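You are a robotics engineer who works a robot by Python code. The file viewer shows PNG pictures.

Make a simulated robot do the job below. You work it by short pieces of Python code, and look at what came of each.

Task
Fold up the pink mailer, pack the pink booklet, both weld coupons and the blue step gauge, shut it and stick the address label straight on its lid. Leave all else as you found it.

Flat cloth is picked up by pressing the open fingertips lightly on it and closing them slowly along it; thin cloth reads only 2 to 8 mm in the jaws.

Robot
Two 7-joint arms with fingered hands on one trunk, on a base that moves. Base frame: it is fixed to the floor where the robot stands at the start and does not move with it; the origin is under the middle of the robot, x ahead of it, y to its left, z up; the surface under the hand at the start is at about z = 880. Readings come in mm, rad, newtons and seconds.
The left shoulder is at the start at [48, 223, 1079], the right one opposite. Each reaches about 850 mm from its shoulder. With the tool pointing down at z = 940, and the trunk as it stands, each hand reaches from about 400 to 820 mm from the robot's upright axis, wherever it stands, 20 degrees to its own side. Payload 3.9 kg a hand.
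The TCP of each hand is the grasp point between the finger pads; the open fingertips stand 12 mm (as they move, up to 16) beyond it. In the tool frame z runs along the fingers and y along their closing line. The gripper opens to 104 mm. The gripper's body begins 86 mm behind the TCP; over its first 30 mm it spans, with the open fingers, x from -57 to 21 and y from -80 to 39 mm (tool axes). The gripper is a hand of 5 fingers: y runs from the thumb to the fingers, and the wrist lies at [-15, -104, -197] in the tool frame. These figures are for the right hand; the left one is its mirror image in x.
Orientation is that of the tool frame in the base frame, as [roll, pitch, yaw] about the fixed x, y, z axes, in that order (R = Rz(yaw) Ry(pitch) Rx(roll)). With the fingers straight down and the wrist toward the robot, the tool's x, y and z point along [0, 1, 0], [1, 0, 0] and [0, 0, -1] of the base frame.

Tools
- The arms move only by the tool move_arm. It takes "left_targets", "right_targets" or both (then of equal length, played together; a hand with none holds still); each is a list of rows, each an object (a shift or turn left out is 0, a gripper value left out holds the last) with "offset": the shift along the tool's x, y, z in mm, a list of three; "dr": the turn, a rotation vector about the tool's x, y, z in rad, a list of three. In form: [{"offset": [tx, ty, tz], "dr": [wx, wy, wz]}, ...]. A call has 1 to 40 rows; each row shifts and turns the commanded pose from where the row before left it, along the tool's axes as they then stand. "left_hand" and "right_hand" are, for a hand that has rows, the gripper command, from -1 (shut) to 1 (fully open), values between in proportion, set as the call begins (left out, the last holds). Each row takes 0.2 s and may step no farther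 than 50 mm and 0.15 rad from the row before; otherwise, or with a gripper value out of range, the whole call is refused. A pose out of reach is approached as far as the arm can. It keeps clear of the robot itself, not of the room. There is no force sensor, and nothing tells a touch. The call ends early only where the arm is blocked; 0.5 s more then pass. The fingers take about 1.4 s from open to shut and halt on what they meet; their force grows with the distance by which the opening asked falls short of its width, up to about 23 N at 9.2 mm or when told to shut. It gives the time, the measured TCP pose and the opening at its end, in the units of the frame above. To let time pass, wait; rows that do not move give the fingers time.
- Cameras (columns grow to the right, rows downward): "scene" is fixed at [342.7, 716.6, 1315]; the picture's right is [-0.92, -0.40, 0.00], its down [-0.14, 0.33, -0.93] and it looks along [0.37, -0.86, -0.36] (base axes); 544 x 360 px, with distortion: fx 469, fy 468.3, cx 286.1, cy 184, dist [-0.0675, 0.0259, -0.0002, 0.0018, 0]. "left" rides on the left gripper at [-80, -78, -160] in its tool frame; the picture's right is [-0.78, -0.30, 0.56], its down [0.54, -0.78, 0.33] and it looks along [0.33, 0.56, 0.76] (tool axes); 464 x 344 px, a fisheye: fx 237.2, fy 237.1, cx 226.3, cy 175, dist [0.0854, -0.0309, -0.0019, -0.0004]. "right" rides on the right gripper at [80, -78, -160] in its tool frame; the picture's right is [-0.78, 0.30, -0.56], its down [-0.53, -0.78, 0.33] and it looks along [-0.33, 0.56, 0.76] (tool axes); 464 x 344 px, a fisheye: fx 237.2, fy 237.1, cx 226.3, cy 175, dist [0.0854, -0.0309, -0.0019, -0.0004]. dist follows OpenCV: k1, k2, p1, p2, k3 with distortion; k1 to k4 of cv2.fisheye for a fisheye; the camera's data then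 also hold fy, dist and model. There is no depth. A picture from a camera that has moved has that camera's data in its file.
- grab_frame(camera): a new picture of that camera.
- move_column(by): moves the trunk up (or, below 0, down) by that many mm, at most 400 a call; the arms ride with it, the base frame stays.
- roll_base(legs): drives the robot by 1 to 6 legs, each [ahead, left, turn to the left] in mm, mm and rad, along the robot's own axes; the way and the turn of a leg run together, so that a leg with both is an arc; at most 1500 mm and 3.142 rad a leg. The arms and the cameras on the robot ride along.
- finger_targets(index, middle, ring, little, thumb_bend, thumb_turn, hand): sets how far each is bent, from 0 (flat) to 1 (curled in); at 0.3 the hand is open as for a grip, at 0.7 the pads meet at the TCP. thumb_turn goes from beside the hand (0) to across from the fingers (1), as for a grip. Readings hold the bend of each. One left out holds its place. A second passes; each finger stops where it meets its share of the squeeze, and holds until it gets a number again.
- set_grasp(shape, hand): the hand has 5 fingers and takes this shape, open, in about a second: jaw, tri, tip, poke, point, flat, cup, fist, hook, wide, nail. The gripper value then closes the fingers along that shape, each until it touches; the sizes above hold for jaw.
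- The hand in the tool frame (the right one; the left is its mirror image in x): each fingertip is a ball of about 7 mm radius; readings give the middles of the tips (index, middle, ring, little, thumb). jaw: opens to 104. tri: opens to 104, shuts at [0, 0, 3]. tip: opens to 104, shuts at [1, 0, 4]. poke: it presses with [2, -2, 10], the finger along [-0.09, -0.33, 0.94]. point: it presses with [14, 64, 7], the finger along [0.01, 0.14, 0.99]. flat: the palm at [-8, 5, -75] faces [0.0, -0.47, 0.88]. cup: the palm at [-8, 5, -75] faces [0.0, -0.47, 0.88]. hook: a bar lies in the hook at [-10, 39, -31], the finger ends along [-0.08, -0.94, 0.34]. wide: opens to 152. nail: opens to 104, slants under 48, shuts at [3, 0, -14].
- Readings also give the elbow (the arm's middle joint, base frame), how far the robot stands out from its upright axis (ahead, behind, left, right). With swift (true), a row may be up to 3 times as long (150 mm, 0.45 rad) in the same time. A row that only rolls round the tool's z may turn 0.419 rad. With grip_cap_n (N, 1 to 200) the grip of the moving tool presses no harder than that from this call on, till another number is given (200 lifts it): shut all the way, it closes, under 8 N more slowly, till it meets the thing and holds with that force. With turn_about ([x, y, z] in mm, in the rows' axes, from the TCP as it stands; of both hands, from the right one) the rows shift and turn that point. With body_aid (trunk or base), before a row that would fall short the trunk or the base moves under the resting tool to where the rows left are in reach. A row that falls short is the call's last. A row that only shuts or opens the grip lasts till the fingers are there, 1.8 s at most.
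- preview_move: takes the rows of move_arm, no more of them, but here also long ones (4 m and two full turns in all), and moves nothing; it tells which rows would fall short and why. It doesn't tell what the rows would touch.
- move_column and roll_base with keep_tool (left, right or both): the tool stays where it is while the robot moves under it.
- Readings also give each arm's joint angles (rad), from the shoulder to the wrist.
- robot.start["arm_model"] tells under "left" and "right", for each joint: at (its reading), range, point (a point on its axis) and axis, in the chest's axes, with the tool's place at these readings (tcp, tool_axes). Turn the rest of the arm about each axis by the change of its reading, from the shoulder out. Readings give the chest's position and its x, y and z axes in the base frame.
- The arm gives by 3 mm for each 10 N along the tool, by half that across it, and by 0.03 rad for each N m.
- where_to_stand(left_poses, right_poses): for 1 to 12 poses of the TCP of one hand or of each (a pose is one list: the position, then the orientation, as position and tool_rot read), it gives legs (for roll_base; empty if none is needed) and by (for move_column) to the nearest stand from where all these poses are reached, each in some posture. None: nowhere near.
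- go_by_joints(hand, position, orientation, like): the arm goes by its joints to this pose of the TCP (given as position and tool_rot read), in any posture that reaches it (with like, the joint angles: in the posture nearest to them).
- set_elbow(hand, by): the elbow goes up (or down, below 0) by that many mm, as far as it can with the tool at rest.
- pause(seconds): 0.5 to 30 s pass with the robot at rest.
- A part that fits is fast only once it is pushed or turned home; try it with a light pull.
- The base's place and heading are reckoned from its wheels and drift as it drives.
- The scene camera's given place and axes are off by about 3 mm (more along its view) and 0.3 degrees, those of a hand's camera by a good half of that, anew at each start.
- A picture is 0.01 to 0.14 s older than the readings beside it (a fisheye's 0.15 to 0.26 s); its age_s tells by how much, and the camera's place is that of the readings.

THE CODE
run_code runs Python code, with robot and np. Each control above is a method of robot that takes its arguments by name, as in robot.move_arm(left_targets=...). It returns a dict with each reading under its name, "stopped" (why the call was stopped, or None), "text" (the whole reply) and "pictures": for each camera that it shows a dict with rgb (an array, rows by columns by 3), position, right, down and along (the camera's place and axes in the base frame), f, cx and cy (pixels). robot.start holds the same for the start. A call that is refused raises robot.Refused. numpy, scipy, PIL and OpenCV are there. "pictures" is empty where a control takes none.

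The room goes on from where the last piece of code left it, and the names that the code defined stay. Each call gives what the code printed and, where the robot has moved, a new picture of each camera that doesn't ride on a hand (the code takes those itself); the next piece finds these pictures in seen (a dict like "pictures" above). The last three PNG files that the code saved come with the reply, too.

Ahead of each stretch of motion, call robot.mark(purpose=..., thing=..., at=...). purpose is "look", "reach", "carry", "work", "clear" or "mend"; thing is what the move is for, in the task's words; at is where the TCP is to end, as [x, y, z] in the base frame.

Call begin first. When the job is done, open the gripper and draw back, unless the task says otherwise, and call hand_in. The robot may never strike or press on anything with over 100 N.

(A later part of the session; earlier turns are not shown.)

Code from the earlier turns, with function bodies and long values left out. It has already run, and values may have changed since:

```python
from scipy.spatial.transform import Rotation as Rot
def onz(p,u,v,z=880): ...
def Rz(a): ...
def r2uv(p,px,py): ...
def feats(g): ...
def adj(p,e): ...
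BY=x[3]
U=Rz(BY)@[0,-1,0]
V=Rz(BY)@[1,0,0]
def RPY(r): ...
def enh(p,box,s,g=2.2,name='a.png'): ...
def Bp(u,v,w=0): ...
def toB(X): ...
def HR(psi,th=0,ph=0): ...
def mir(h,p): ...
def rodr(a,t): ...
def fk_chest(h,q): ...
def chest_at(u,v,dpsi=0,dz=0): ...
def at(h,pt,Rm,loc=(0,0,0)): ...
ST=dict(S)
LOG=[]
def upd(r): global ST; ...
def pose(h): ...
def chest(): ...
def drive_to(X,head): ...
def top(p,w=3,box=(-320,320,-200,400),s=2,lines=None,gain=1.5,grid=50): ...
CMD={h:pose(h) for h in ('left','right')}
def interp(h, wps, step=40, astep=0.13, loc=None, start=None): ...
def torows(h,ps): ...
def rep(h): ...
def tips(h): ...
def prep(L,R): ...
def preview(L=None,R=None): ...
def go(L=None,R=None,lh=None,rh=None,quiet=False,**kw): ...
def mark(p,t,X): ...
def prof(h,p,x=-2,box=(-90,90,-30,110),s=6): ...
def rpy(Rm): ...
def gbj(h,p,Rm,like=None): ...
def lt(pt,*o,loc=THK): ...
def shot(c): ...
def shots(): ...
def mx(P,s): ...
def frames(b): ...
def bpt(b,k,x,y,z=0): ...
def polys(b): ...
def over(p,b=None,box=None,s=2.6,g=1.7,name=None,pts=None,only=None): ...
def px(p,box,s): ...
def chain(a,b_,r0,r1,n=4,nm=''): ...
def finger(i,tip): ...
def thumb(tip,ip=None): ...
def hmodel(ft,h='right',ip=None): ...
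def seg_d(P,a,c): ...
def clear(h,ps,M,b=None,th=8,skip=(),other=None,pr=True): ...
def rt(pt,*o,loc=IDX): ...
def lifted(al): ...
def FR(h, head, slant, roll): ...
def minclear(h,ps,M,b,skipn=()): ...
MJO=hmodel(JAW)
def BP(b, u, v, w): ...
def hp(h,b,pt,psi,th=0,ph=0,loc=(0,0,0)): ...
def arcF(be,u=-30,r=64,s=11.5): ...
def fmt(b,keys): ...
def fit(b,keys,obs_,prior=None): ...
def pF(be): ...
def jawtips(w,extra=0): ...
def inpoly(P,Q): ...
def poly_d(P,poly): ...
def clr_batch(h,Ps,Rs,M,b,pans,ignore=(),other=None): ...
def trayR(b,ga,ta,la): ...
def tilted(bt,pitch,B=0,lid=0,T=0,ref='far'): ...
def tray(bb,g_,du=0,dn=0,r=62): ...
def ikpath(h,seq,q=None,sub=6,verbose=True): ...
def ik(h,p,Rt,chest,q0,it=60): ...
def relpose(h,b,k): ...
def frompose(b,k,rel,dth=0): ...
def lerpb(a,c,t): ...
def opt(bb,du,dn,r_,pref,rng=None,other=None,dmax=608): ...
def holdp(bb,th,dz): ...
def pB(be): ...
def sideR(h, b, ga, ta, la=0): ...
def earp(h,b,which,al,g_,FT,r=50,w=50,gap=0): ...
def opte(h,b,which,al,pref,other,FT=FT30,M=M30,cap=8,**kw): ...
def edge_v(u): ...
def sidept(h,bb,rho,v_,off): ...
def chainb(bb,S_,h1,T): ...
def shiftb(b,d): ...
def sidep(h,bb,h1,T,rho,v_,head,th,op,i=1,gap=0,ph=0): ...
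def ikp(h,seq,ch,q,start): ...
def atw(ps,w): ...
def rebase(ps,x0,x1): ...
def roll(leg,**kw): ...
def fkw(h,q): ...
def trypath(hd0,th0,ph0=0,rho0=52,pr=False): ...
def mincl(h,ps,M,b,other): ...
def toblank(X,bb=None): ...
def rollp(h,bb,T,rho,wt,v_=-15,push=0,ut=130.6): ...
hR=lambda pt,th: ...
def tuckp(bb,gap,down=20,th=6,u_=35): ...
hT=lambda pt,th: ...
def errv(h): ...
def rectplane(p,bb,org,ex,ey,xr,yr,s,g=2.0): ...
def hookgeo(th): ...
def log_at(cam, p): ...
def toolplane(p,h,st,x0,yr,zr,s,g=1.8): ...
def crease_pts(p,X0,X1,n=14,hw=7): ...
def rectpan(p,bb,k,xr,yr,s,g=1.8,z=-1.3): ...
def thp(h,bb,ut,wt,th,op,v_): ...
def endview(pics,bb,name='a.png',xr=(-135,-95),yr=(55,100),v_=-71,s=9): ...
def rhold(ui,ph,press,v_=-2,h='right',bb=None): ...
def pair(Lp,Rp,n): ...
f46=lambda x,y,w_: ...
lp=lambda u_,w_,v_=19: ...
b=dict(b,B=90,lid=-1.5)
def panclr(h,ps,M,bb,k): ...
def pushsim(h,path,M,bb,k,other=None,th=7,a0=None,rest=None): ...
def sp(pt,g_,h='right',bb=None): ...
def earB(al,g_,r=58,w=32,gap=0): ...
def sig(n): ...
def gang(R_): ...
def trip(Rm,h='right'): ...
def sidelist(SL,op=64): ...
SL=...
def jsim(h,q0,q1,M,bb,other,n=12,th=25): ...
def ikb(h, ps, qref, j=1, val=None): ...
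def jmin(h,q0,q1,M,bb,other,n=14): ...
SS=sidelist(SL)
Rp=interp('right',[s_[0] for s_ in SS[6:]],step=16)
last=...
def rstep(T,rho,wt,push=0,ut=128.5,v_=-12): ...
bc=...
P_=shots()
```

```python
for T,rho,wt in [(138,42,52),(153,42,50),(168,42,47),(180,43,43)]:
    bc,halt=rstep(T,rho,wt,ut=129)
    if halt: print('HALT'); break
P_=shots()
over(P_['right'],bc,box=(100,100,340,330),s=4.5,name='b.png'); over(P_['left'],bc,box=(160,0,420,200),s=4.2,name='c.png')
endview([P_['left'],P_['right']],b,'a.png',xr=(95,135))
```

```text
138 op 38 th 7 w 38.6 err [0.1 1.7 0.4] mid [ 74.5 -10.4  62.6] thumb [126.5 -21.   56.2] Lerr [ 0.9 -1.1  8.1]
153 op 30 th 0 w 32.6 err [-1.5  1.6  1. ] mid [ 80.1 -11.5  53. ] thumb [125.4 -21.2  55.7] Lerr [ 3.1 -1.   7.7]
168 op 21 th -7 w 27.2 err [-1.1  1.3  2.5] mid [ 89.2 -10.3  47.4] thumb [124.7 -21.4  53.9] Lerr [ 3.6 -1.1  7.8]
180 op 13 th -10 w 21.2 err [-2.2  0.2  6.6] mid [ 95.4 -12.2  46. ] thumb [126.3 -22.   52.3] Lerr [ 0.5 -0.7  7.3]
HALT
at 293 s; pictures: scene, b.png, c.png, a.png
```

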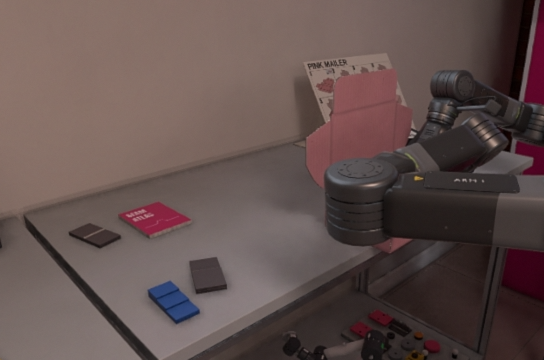

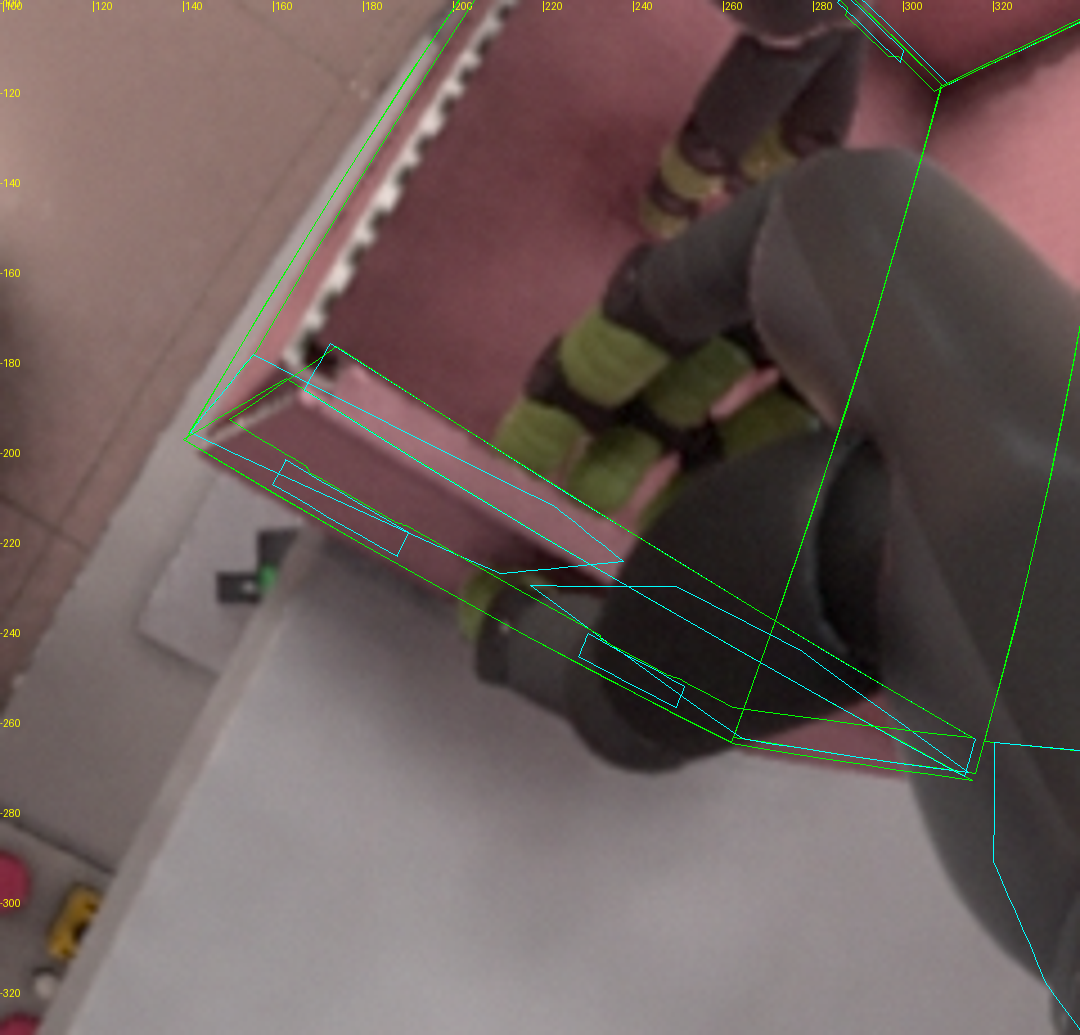

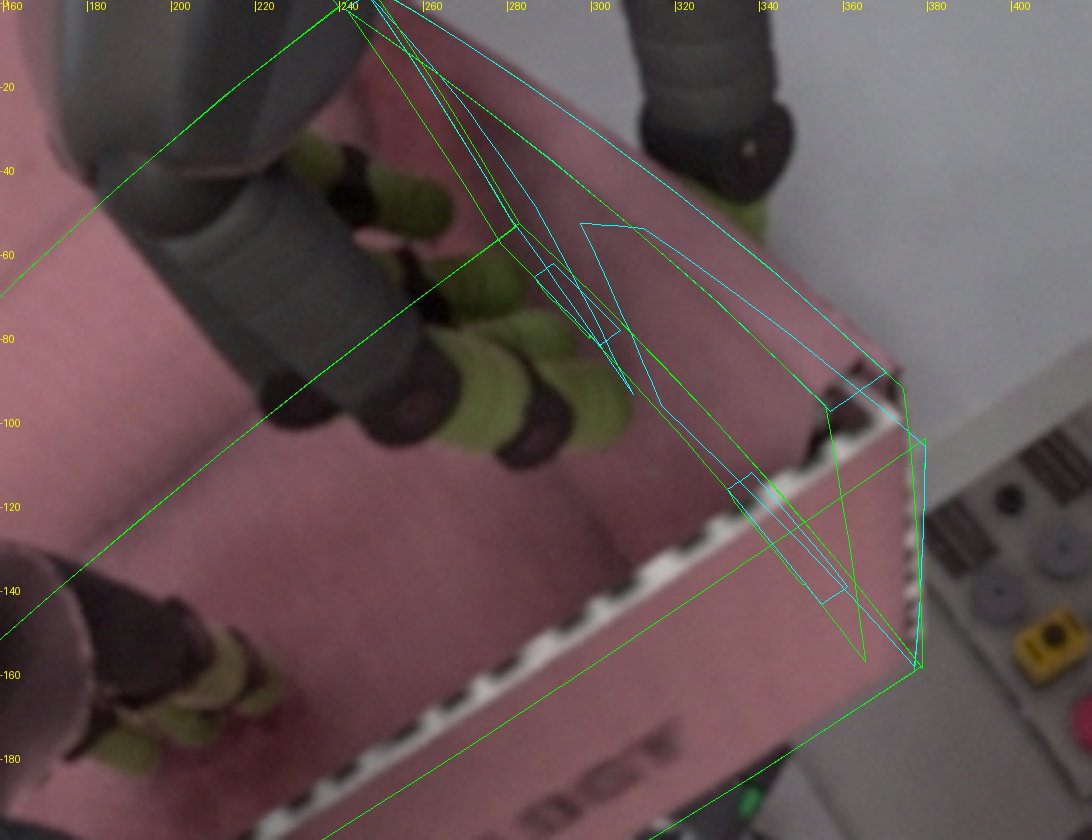

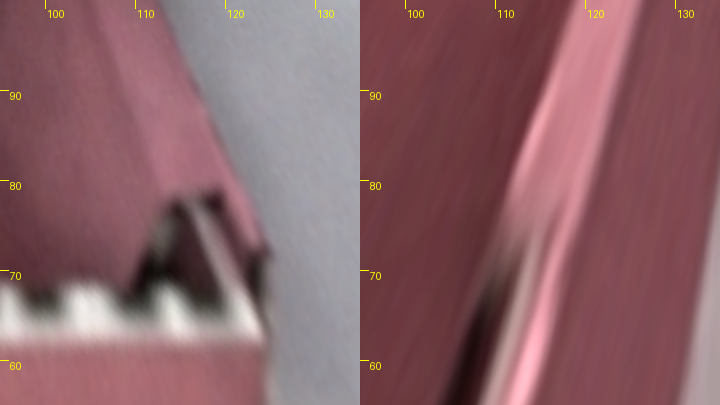

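```python
enh(P_['left'],(220,20,400,170),6,g=2.6,name='a.png')
for uv in [(293,108),(305,132)]:
    print(toblank(toB(onz(P_['left'],*uv,z=883))).round(1))
print(toblank(tips('right')).round(1))
rep('right'); rep('left')
print({k:v for k,v in ST.items() if 'bend' in k or 'finger' in k})
```

```text
[[89.2  5.4  3. ]]
[[ 85.  -23.8   3. ]]
[[ 95.7 -29.1  46.2]
 [ 95.4 -12.2  46. ]
 [ 95.6   5.4  49.4]
 [ 94.2  18.8  61.5]
 [126.3 -22.   52.3]]
right tcp [  77.5 -111.4   52.2] err [-2.2  0.2  6.6] rot err 0.013 w 21.2 q [ 1.46  0.62 -1.08  1.86  1.62 -1.51 -0.3 ] elb [ 395. -229.  151.]
left tcp [ -37.3 -142.1   14.8] err [ 0.5 -0.7  7.3] rot err 0.026 w 97.8 q [ 1.62  0.49 -1.47  2.27  0.92 -1.72  1.62] elb [-361. -196.  185.]
{'left_bend': [0.31, 0.3, 0.3, 0.3, 0.34, 0.97], 'left_fingertips': [[-5.6, 56.9, 3.5], [11.5, 60.2, 3.9], [26.9, 59.4, -0.4], [43.1, 56.8, -19.7], [0.5, -60.4, 1.3]], 'right_bend': [0.63, 0.62, 0.64, 0.66, 0.63, 1.0], 'right_fingertips': [[6.2, 16.7, 3.2], [-10.7, 17.1, 3.4], [-28.3, 16.4, 0.2], [-41.8, 15.7, -11.8], [-1.0, -14.4, 2.4]]}
at 293 s; pictures: a.png
```

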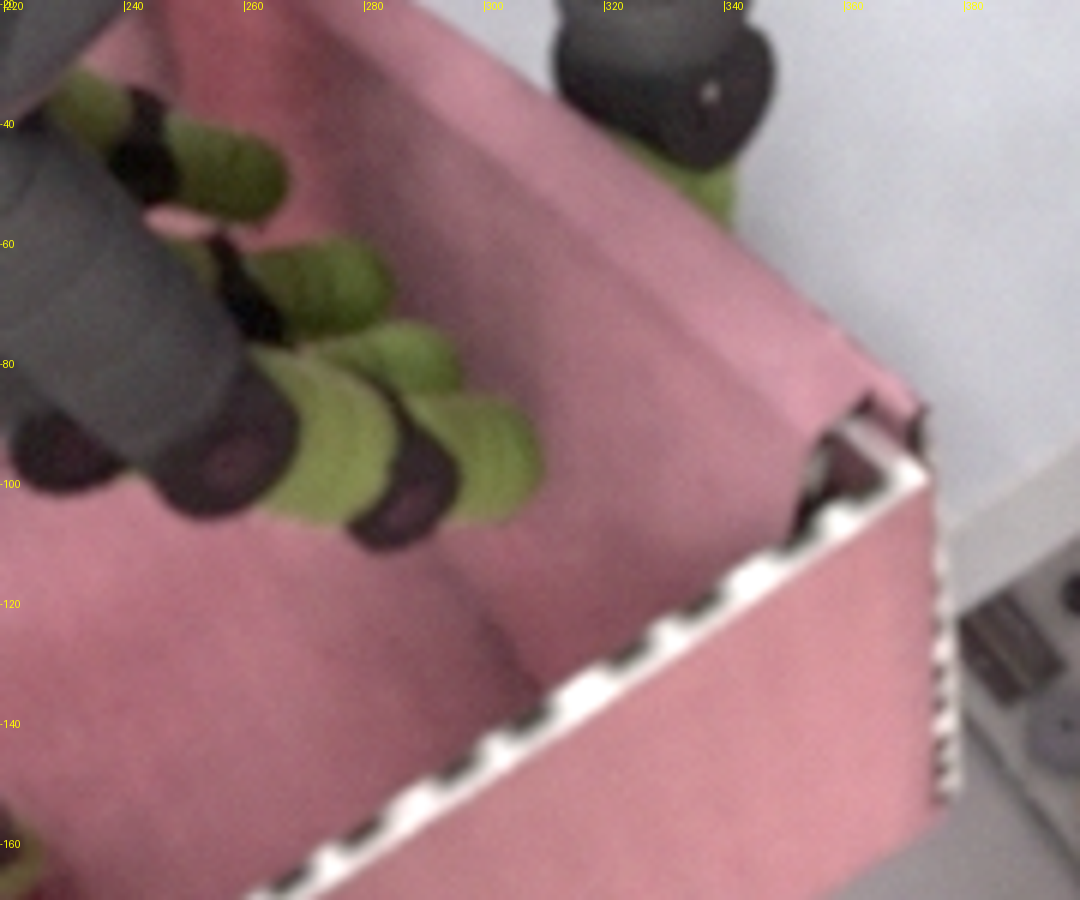

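```python
ps=thp('right',b,128.8,53.5,-6,12,-23)
r=go(None,interp('right',[ps],step=5)+[ps],rh=7/52-1)
print(toblank(tips('right')).round(1)); rep('left')
P_=shots()
enh(P_['left'],(220,20,400,170),6,g=2.6,name='a.png'); over(P_['right'],bc,box=(100,100,340,330),s=4.5,name='b.png')
```

```text
right tcp [  78.9 -111.5   55.9] err [-1.4  0.2 -0.2] rot err 0.004 w 16.1 q [ 1.43  0.65 -1.04  1.88  1.65 -1.47 -0.32] elb [ 409. -237.  144.]
[[ 97.7 -29.6  50.7]
 [ 96.9 -12.   50.3]
 [ 98.    4.5  55.4]
 [ 97.7  18.8  66.6]
 [124.9 -22.7  54.9]]
left tcp [ -37.2 -141.4   14.5] err [ 0.6 -0.   7. ] rot err 0.03 w 97.4 q [ 1.62  0.49 -1.47  2.27  0.92 -1.72  1.62] elb [-358. -199.  190.]
at 298 s; pictures: scene, a.png, b.png
```

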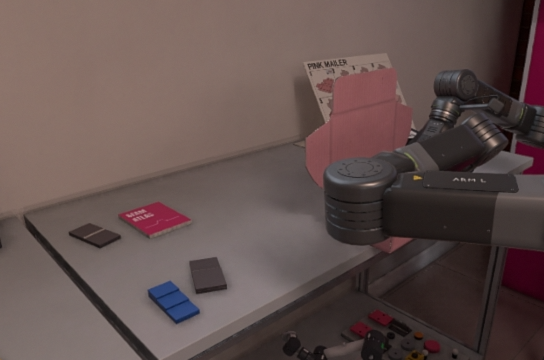

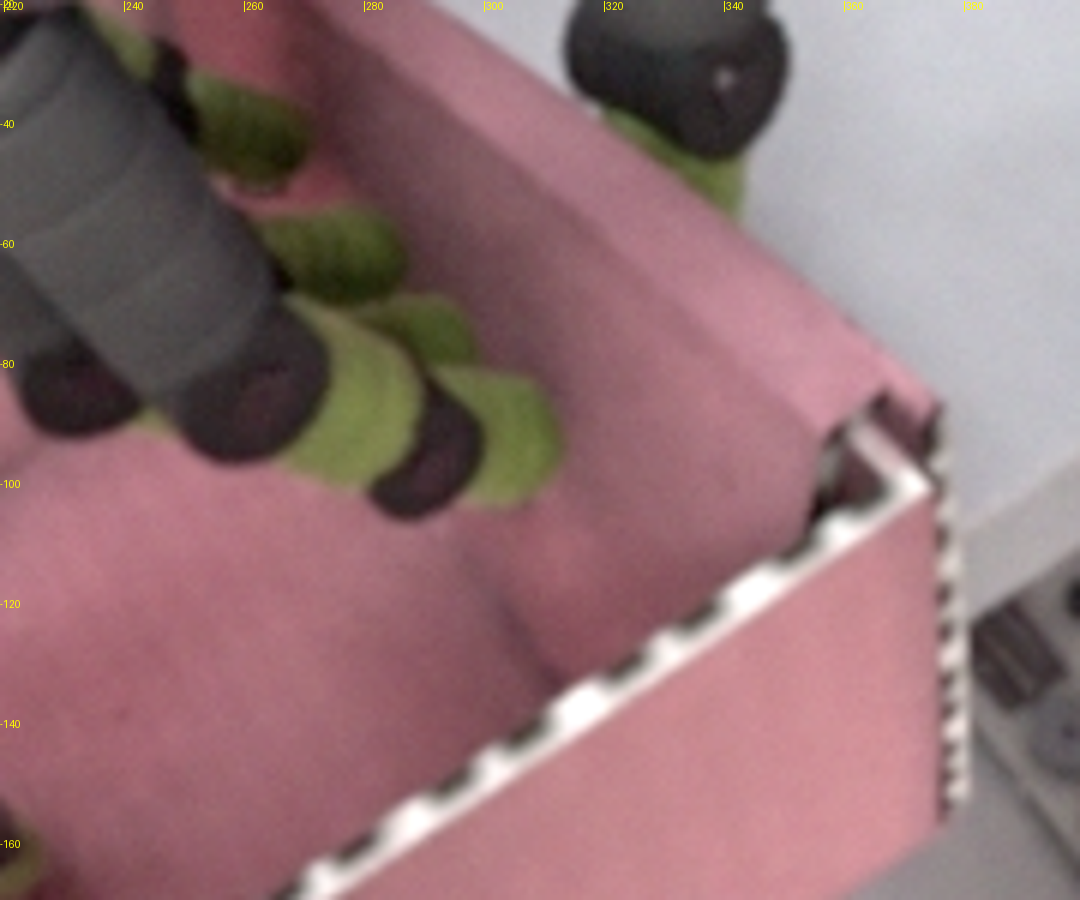

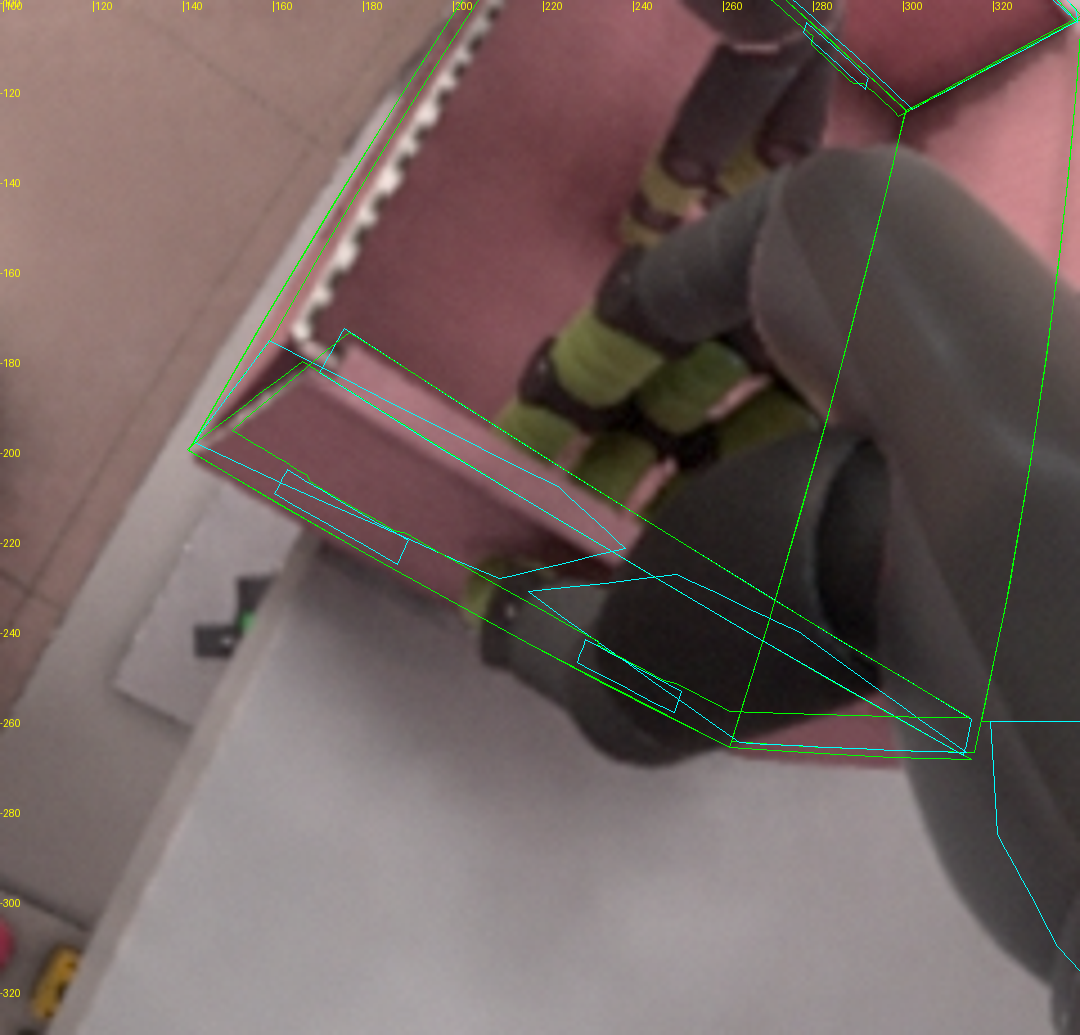

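```python
ps=thp('right',b,129.5,29,-8,25,-23)
print(clear('right',ps,hmodel(jawtips(25)),dict(b,oR=90,sR=82,iR=80),8,other=(CMD['left'],MJO)))
mid=thp('right',b,129.5,50,-7,25,-23)
r=go(None,interp('right',[mid,ps],step=6),rh=25/52-1)
print(toblank(tips('right')).round(1)); rep('left')
P_=shots()
enh(P_['left'],(220,20,400,170),6,g=2.6,name='a.png'); over(P_['right'],bc,box=(100,100,340,330),s=4.5,name='b.png')
```

```text
['eFR/th 4', 'eFR/tt 5', 'oR/th -3', 'oR/tt -1', 'sR/th -2', 'iR/t1 -8', 'iR/t0 -8']
right tcp [  74.5 -112.2   33.7] err [ 0.1 -0.9  2.7] rot err 0.005 w 24.3 q [ 1.4   0.63 -1.08  1.88  1.6  -1.46 -0.31] elb [ 405. -236.  137.]
[[ 91.2 -29.3  27.5]
 [ 90.7 -13.4  28.5]
 [ 91.1   4.6  31.7]
 [ 89.3  18.7  43.1]
 [128.2 -23.3  33.2]]
left tcp [ -36.  -143.8   15.2] err [ 1.8 -2.4  7.7] rot err 0.026 w 97.8 q [ 1.62  0.49 -1.47  2.27  0.92 -1.72  1.62] elb [-358. -199.  190.]
at 302 s; pictures: scene, a.png, b.png
```

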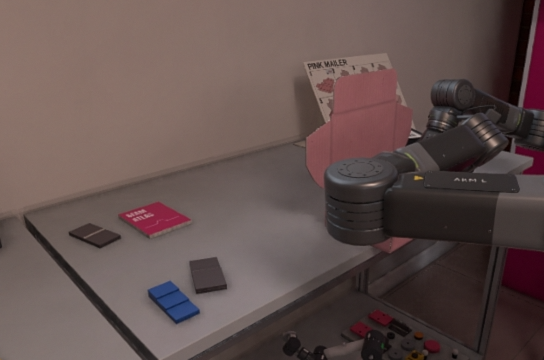

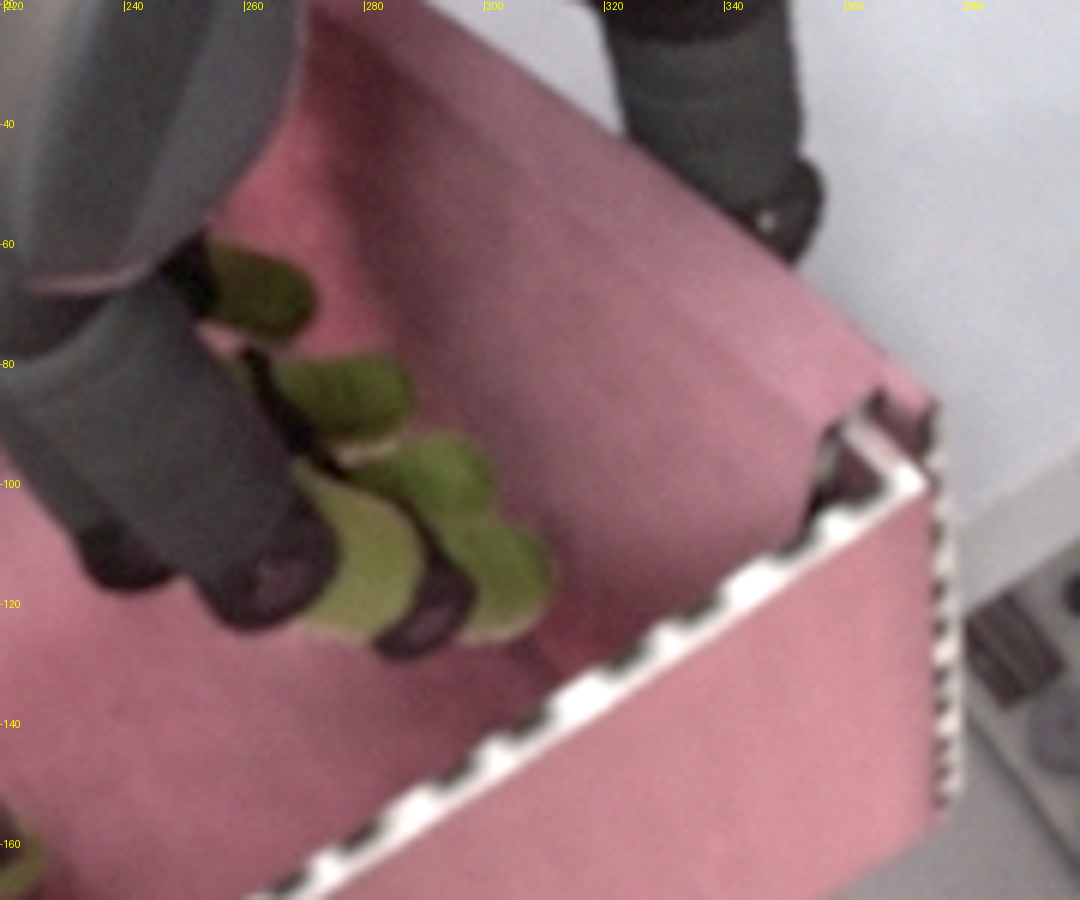

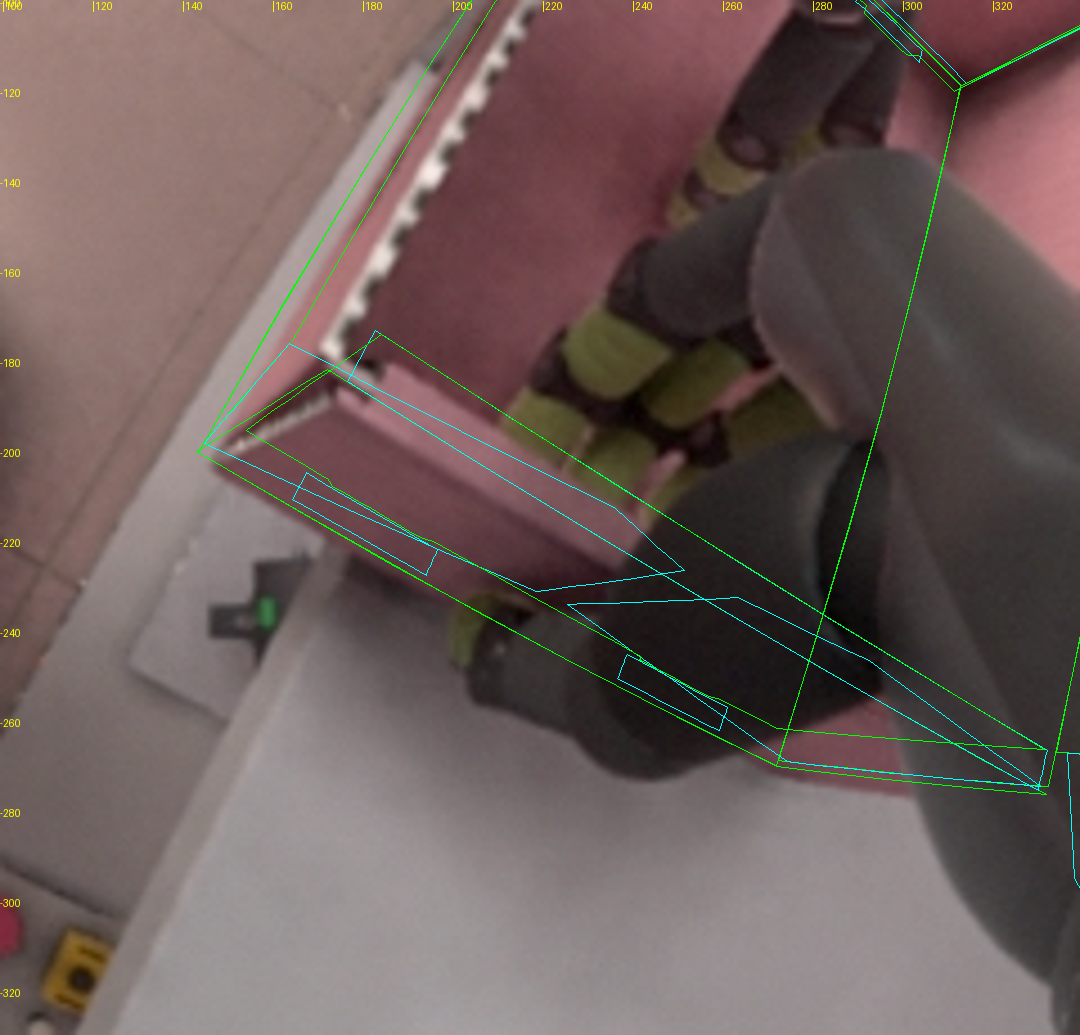

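```python
ps=thp('right',b,128.8,31.5,-6,9,-23)
r=go(None,interp('right',[ps],step=4)+[ps,ps],rh=-1)
print(toblank(tips('right')).round(1)); rep('left')
P_=shots()
enh(P_['left'],(220,20,400,170),6,g=2.6,name='a.png'); over(P_['right'],bc,box=(100,100,340,330),s=4.5,name='b.png')
endview([P_['left'],P_['right']],b,'c.png',xr=(95,135))
```

```text
right tcp [  83.7 -111.    34.5] err [1.9 0.8 0.5] rot err 0.003 w 10.8 q [ 1.39  0.67 -1.05  1.89  1.62 -1.44 -0.34] elb [ 414. -244.  134.]
[[106.8 -27.7  30.6]
 [106.1 -11.1  30. ]
 [104.7   5.1  33.4]
 [105.6  20.8  44.9]
 [125.8 -22.3  34. ]]
left tcp [ -36.9 -141.8   13.7] err [ 0.9 -0.5  6.2] rot err 0.026 w 97.8 q [ 1.62  0.49 -1.47  2.27  0.92 -1.72  1.62] elb [-358. -199.  190.]
at 306 s; pictures: scene, a.png, b.png, c.png
```

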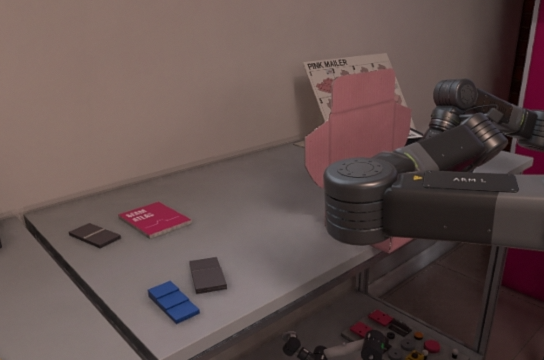

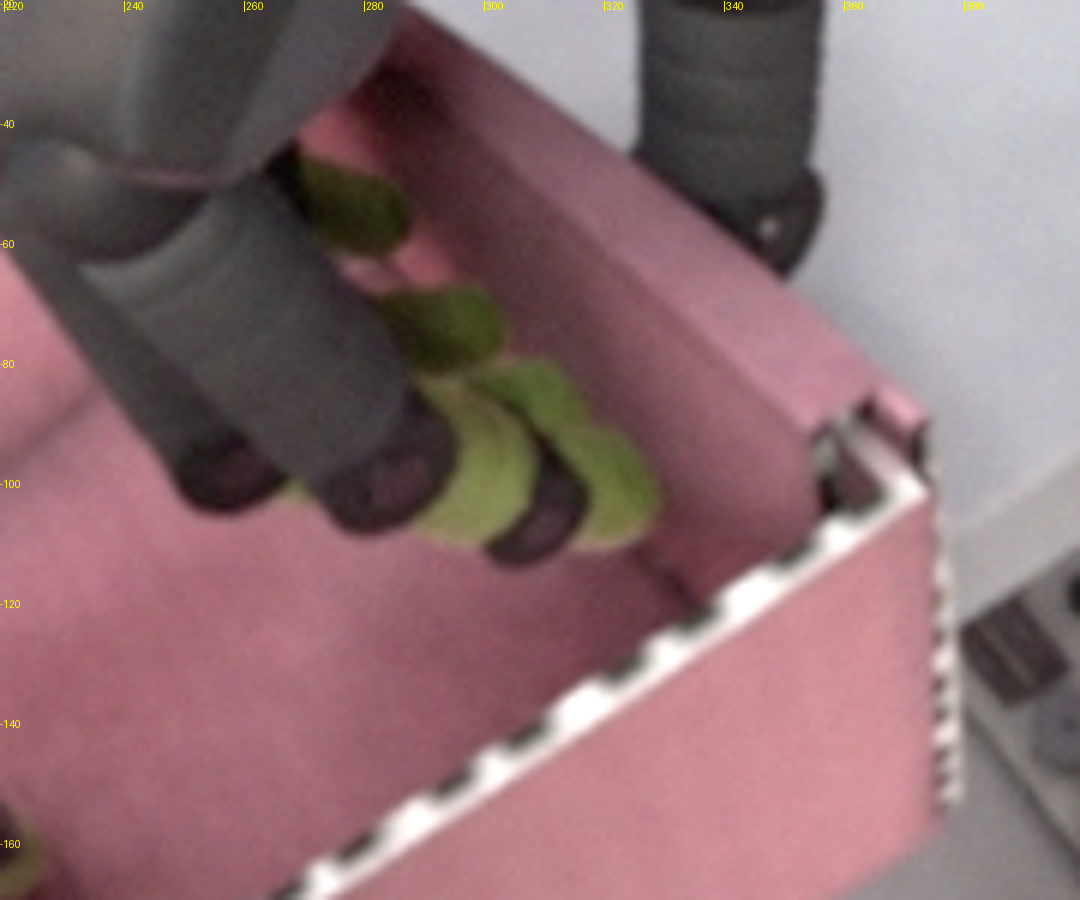

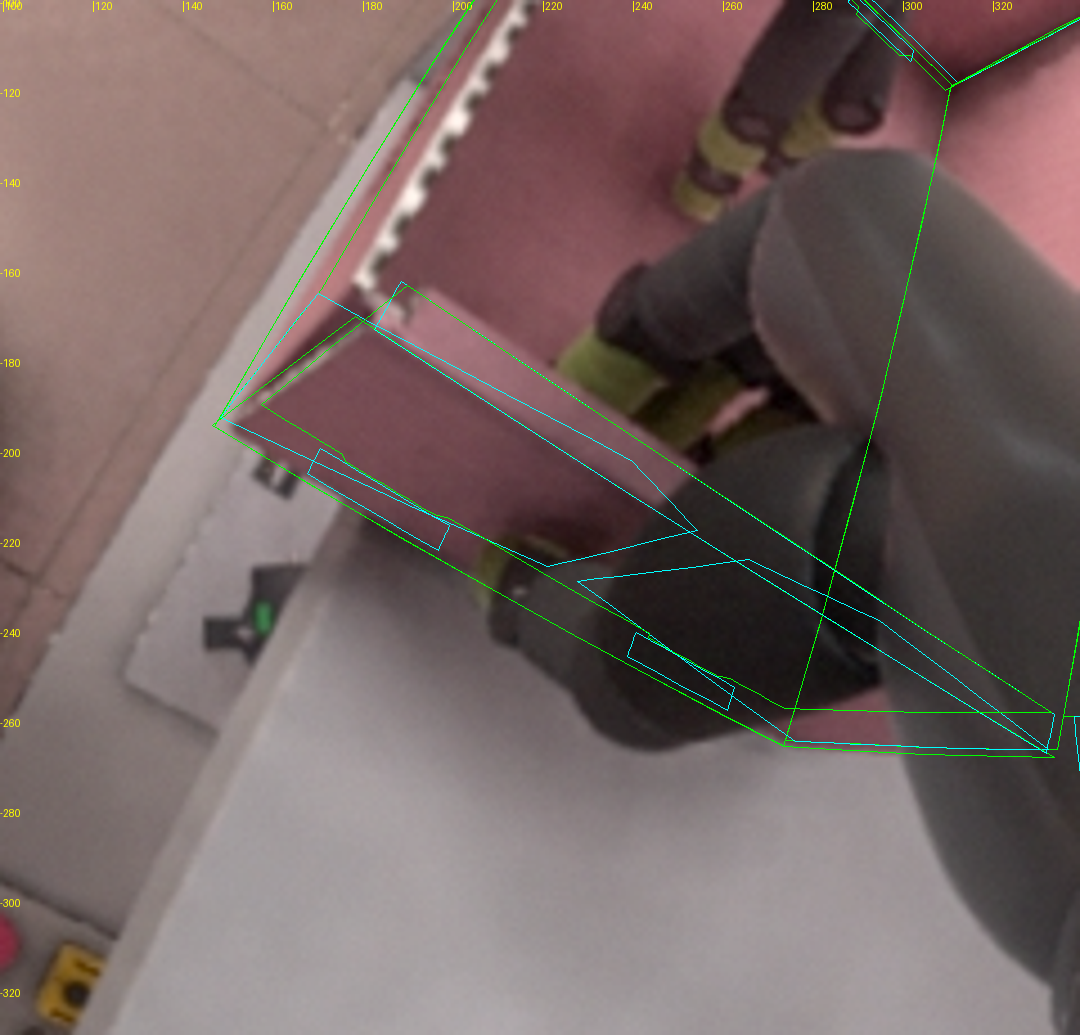

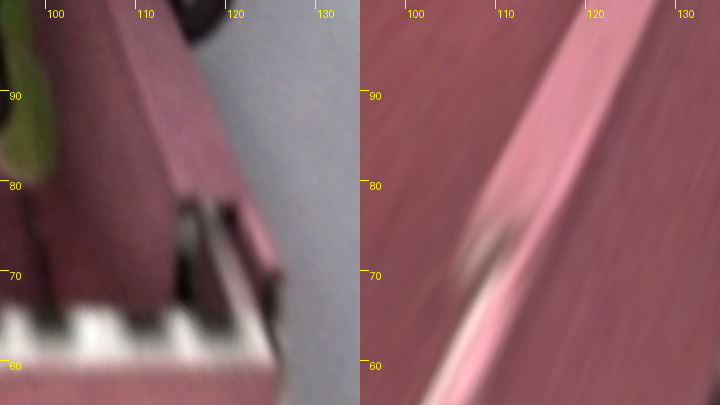

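```python
p0=CMD['right']; pd=(p0[0]-[0,0,7],p0[1])
r=go(None,interp('right',[pd],step=4)+[pd])
print(toblank(tips('right')).round(1))
pa=shot('left')
r=go(None,[(p0[0]-[0,0,3]-2*U,p0[1])]*3,rh=28/52-1)
print(toblank(tips('right')).round(1)); rep('left')
P_=shots()
enh(P_['left'],(220,20,400,170),6,g=2.6,name='a.png'); over(P_['right'],bc,box=(100,100,340,330),s=4.5,name='b.png')
endview([pa,P_['left'],P_['right']],b,'c.png',xr=(95,135))
```

```text
right tcp [  82.1 -111.2   34.7] err [0.2 0.7 7.7] rot err 0.008 w 9.5 q [ 1.38  0.67 -1.05  1.89  1.61 -1.44 -0.35] elb [ 416. -243.  133.]
[[106.6 -28.4  30.1]
 [105.1 -11.8  31.6]
 [105.2   5.   34.5]
 [104.8  19.6  46.1]
 [124.3 -22.2  33.3]]
right tcp [  80.9 -110.4   30.2] err [ 1.1  1.4 -0.8] rot err 0.004 w 25.6 q [ 1.38  0.66 -1.06  1.89  1.61 -1.44 -0.34] elb [ 413. -247.  131.]
[[ 94.2 -27.2  24.2]
 [ 94.7 -11.3  23.9]
 [ 94.    6.   28.1]
 [ 90.7  19.6  39.6]
 [137.  -21.7  30.3]]
left tcp [ -36.5 -142.5   14.9] err [ 1.3 -1.2  7.4] rot err 0.024 w 97.7 q [ 1.62  0.49 -1.47  2.27  0.92 -1.72  1.62] elb [-358. -199.  190.]
at 311 s; pictures: scene, a.png, b.png, c.png
```

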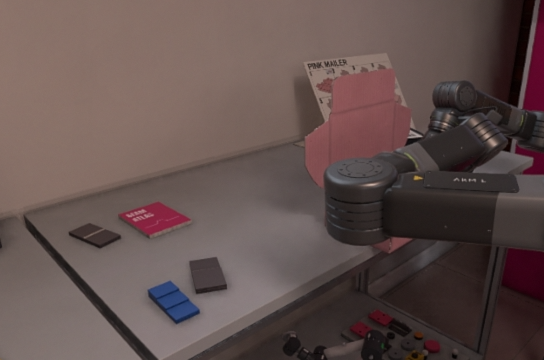

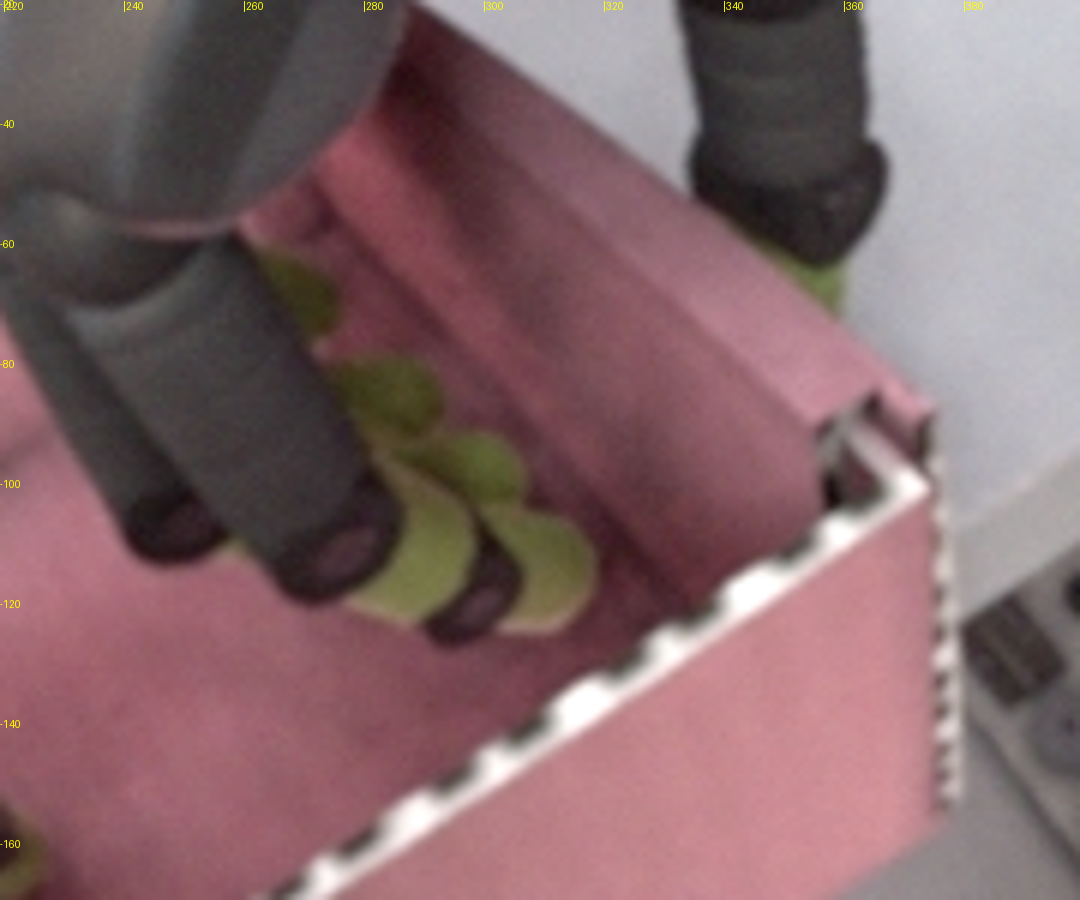

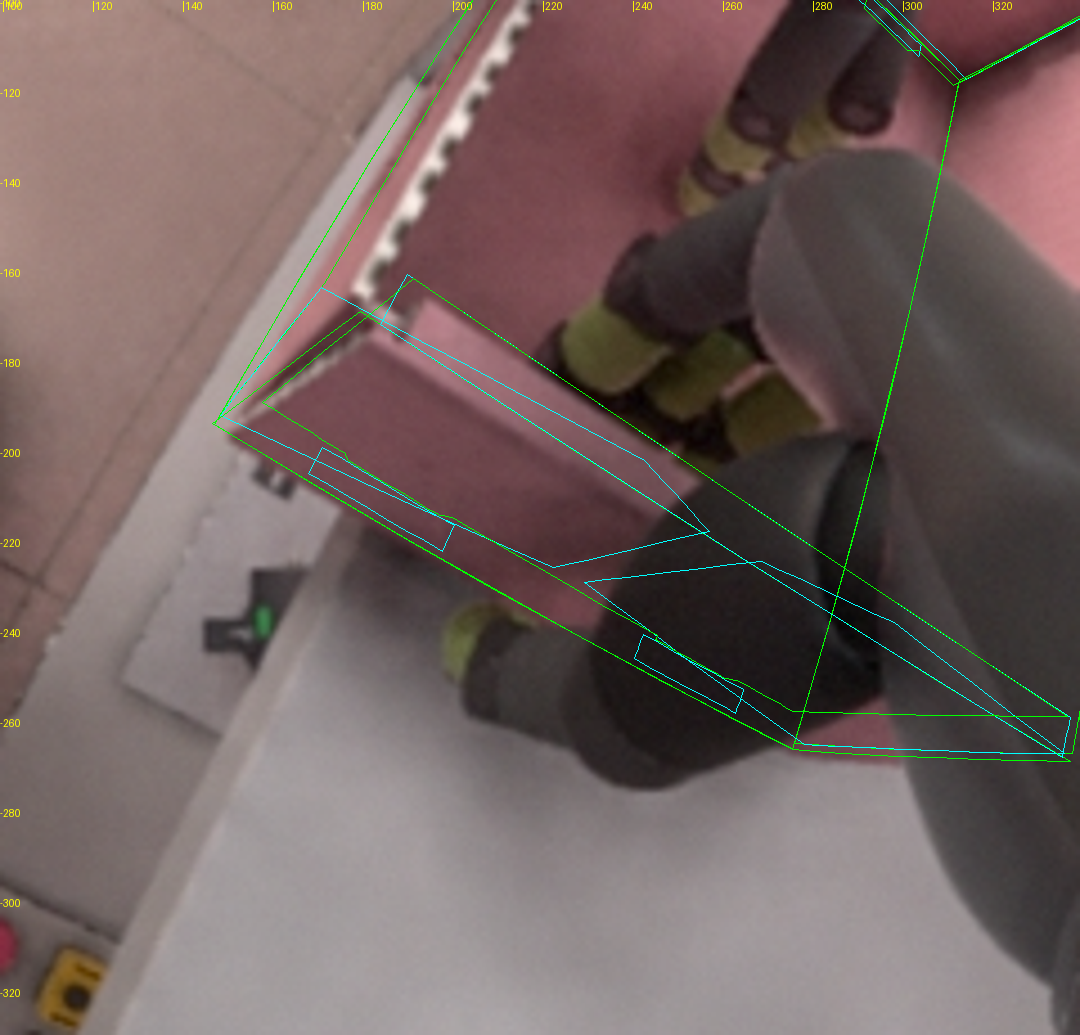

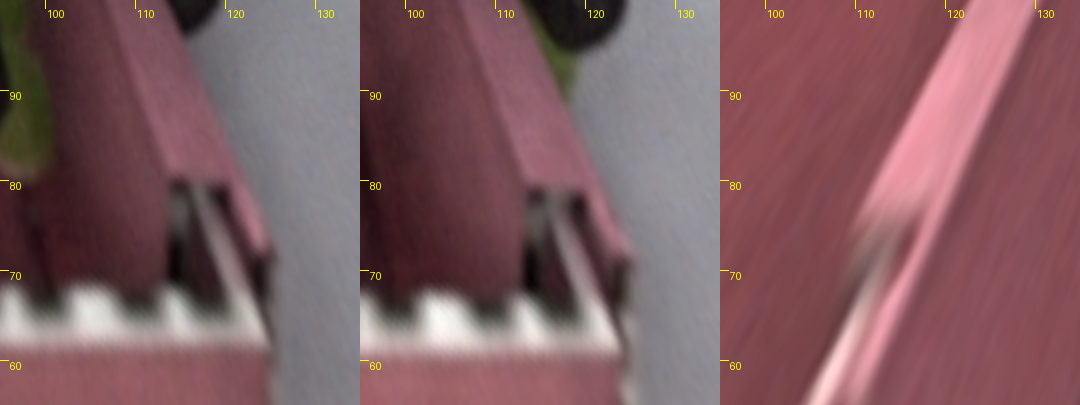

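```python
b.update(F=89.5,eFR=90,eBR=90,oR=89,sR=88,iR=92,oL=89,sL=88,iL=92)
def chest_at(u,v,hd):
    x,y,a=ST['robot x, y, heading']; cp,cR=chest(); a2=BY+np.radians(hd); X=Bp(u,v,0); Rr=Rz(a2-a)
    return (np.array([X[0],X[1],0])+Rr@(cp-[x,y,0]),Rr@cR)
ch2=chest_at(-330,-442,-42)
b2=dict(b,u=-25,v=15)
seq=[('book',at('left',(-367,308,10),HR(-94))),('place',hp('left',b2,(-36,4,13),-90)),('butt',at('left',(-490,333,10),HR(-81))),('place',hp('left',b2,(63,4,13),-90)),('lap',at('left',(-430,50,10),HR(-123))),('place',hp('left',b2,(-64,4,23),-90)),('gauge',at('left',(-517,30,10),HR(-95))),('place',hp('left',b2,(3,4,23),-90))]
q=np.array([1.31,0.67,-0.65,1.61,1.81,-1.76,-0.75])
for n,ps in seq:
    q,err,mg,pts=ik('left',*ps,ch2,q); print(n,round(err),q.round(2),'elb',toB(pts[3]).round(),'wr-sh',round(np.linalg.norm(pts[5]-pts[1])))
r=robot.where_to_stand(left_poses=[[float(t) for t in ps[0]]+rpy(ps[1]) for n,ps in seq]); print(r['text'][:600])
print({k:v for k,v in ST.items() if 'stand' in k or 'chest' in k})
```

```text
book 0 [ 1.31  1.09 -0.82  0.87  1.77 -1.52 -1.18] elb [-573.   50.  157.] wr-sh 588
place 0 [ 1.41  0.74 -1.17  1.77  1.36 -1.17  0.06] elb [-458.   64.  141.] wr-sh 430
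butt 0 [ 1.28  1.25 -0.82  0.73  1.83 -1.51 -1.24] elb [-620.   32.  171.] wr-sh 603
place 0 [ 1.47  0.44 -1.21  1.44  1.32 -1.16  0.02] elb [-361.   46.  145.] wr-sh 500
lap 0 [ 1.32  1.79 -1.26  1.98  2.25 -1.29 -1.33] elb [-741.  -75.  230.] wr-sh 379
place 0 [ 1.46  0.84 -1.22  1.85  1.43 -1.14  0.06] elb [-488.   67.  160.] wr-sh 412
gauge 0 [ 1.69  2.18 -1.56  2.11  2.14 -1.24 -1.09] elb [-791. -196.  207.] wr-sh 346
place 0 [ 1.53  0.64 -1.3   1.65  1.41 -1.11  0.07] elb [-422.   65.  168.] wr-sh 456
legs: [[150.0, 375.0, 0.0], [0.0, 0.0, -1.047]]
by: 0.0
{'stands out': [498.0, 412.0, 421.0, 486.0], 'chest position': [60.2, -91.0, 1090.1], 'chest axes': [[0.946, -0.3, -0.1229], [0.3024, 0.9532, 0.0004], [0.1171, -0.0375, 0.9924]]}
at 313 s; pictures: scene
```

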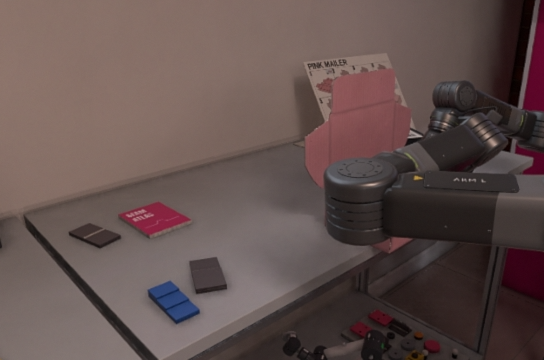

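```python
Lup=(CMD['left'][0]+[0,0,108],CMD['left'][1])
rp=(CMD['right'][0]+[0,0,2]+1.5*U,CMD['right'][1])
dv=frames(b)['base'][0][:,1]*97
rq=(rp[0]+dv+[0,0,1],rp[1])
mark('carry','pink mailer: slide it fully onto the bench',rq[0])
r=go(interp('left',[(*atw(CMD['left'],30),12),Lup],step=35),[rp]*4,rh=-1)
if not r['stopped']:
    Rp=[(rp[0]+(rq[0]-rp[0])*t,rp[1]) for t in (0.06,0.2,0.4,0.6,0.8,0.94,1.0)]
    r=go(None,Rp)
P_=shots()
b=dict(b,u=b['u']+dv@U,v=b['v']+dv@V)
over(P_['scene'],b,box=(270,40,544,300),s=4,name='a.png'); over(P_['right'],b,s=2.4,name='b.png'); over(P_['left'],b,s=2.4,name='c.png')
```

```text
left tcp [ -36.7 -142.3  116.4] err [ 1.1 -0.9  0.9] rot err 0.011 w 97.8 q [ 1.89  0.48 -1.35  2.18  1.28 -1.75  1.56] elb [-357. -204.  265.]
right tcp [  81.8 -111.2   33.8] err [0.4 0.7 0.8] rot err 0.006 w 3.4 q [ 1.4   0.67 -1.06  1.89  1.62 -1.44 -0.34] elb [ 411. -241.  132.]
right tcp [ 88.7 -15.6  33.2] err [-0.2 -0.5 -0.8] rot err 0.004 w 2.5 q [ 1.45  0.52 -1.06  1.47  1.62 -1.48 -0.61] elb [ 374. -216.  141.]
at 318 s; pictures: scene, a.png, b.png, c.png
```

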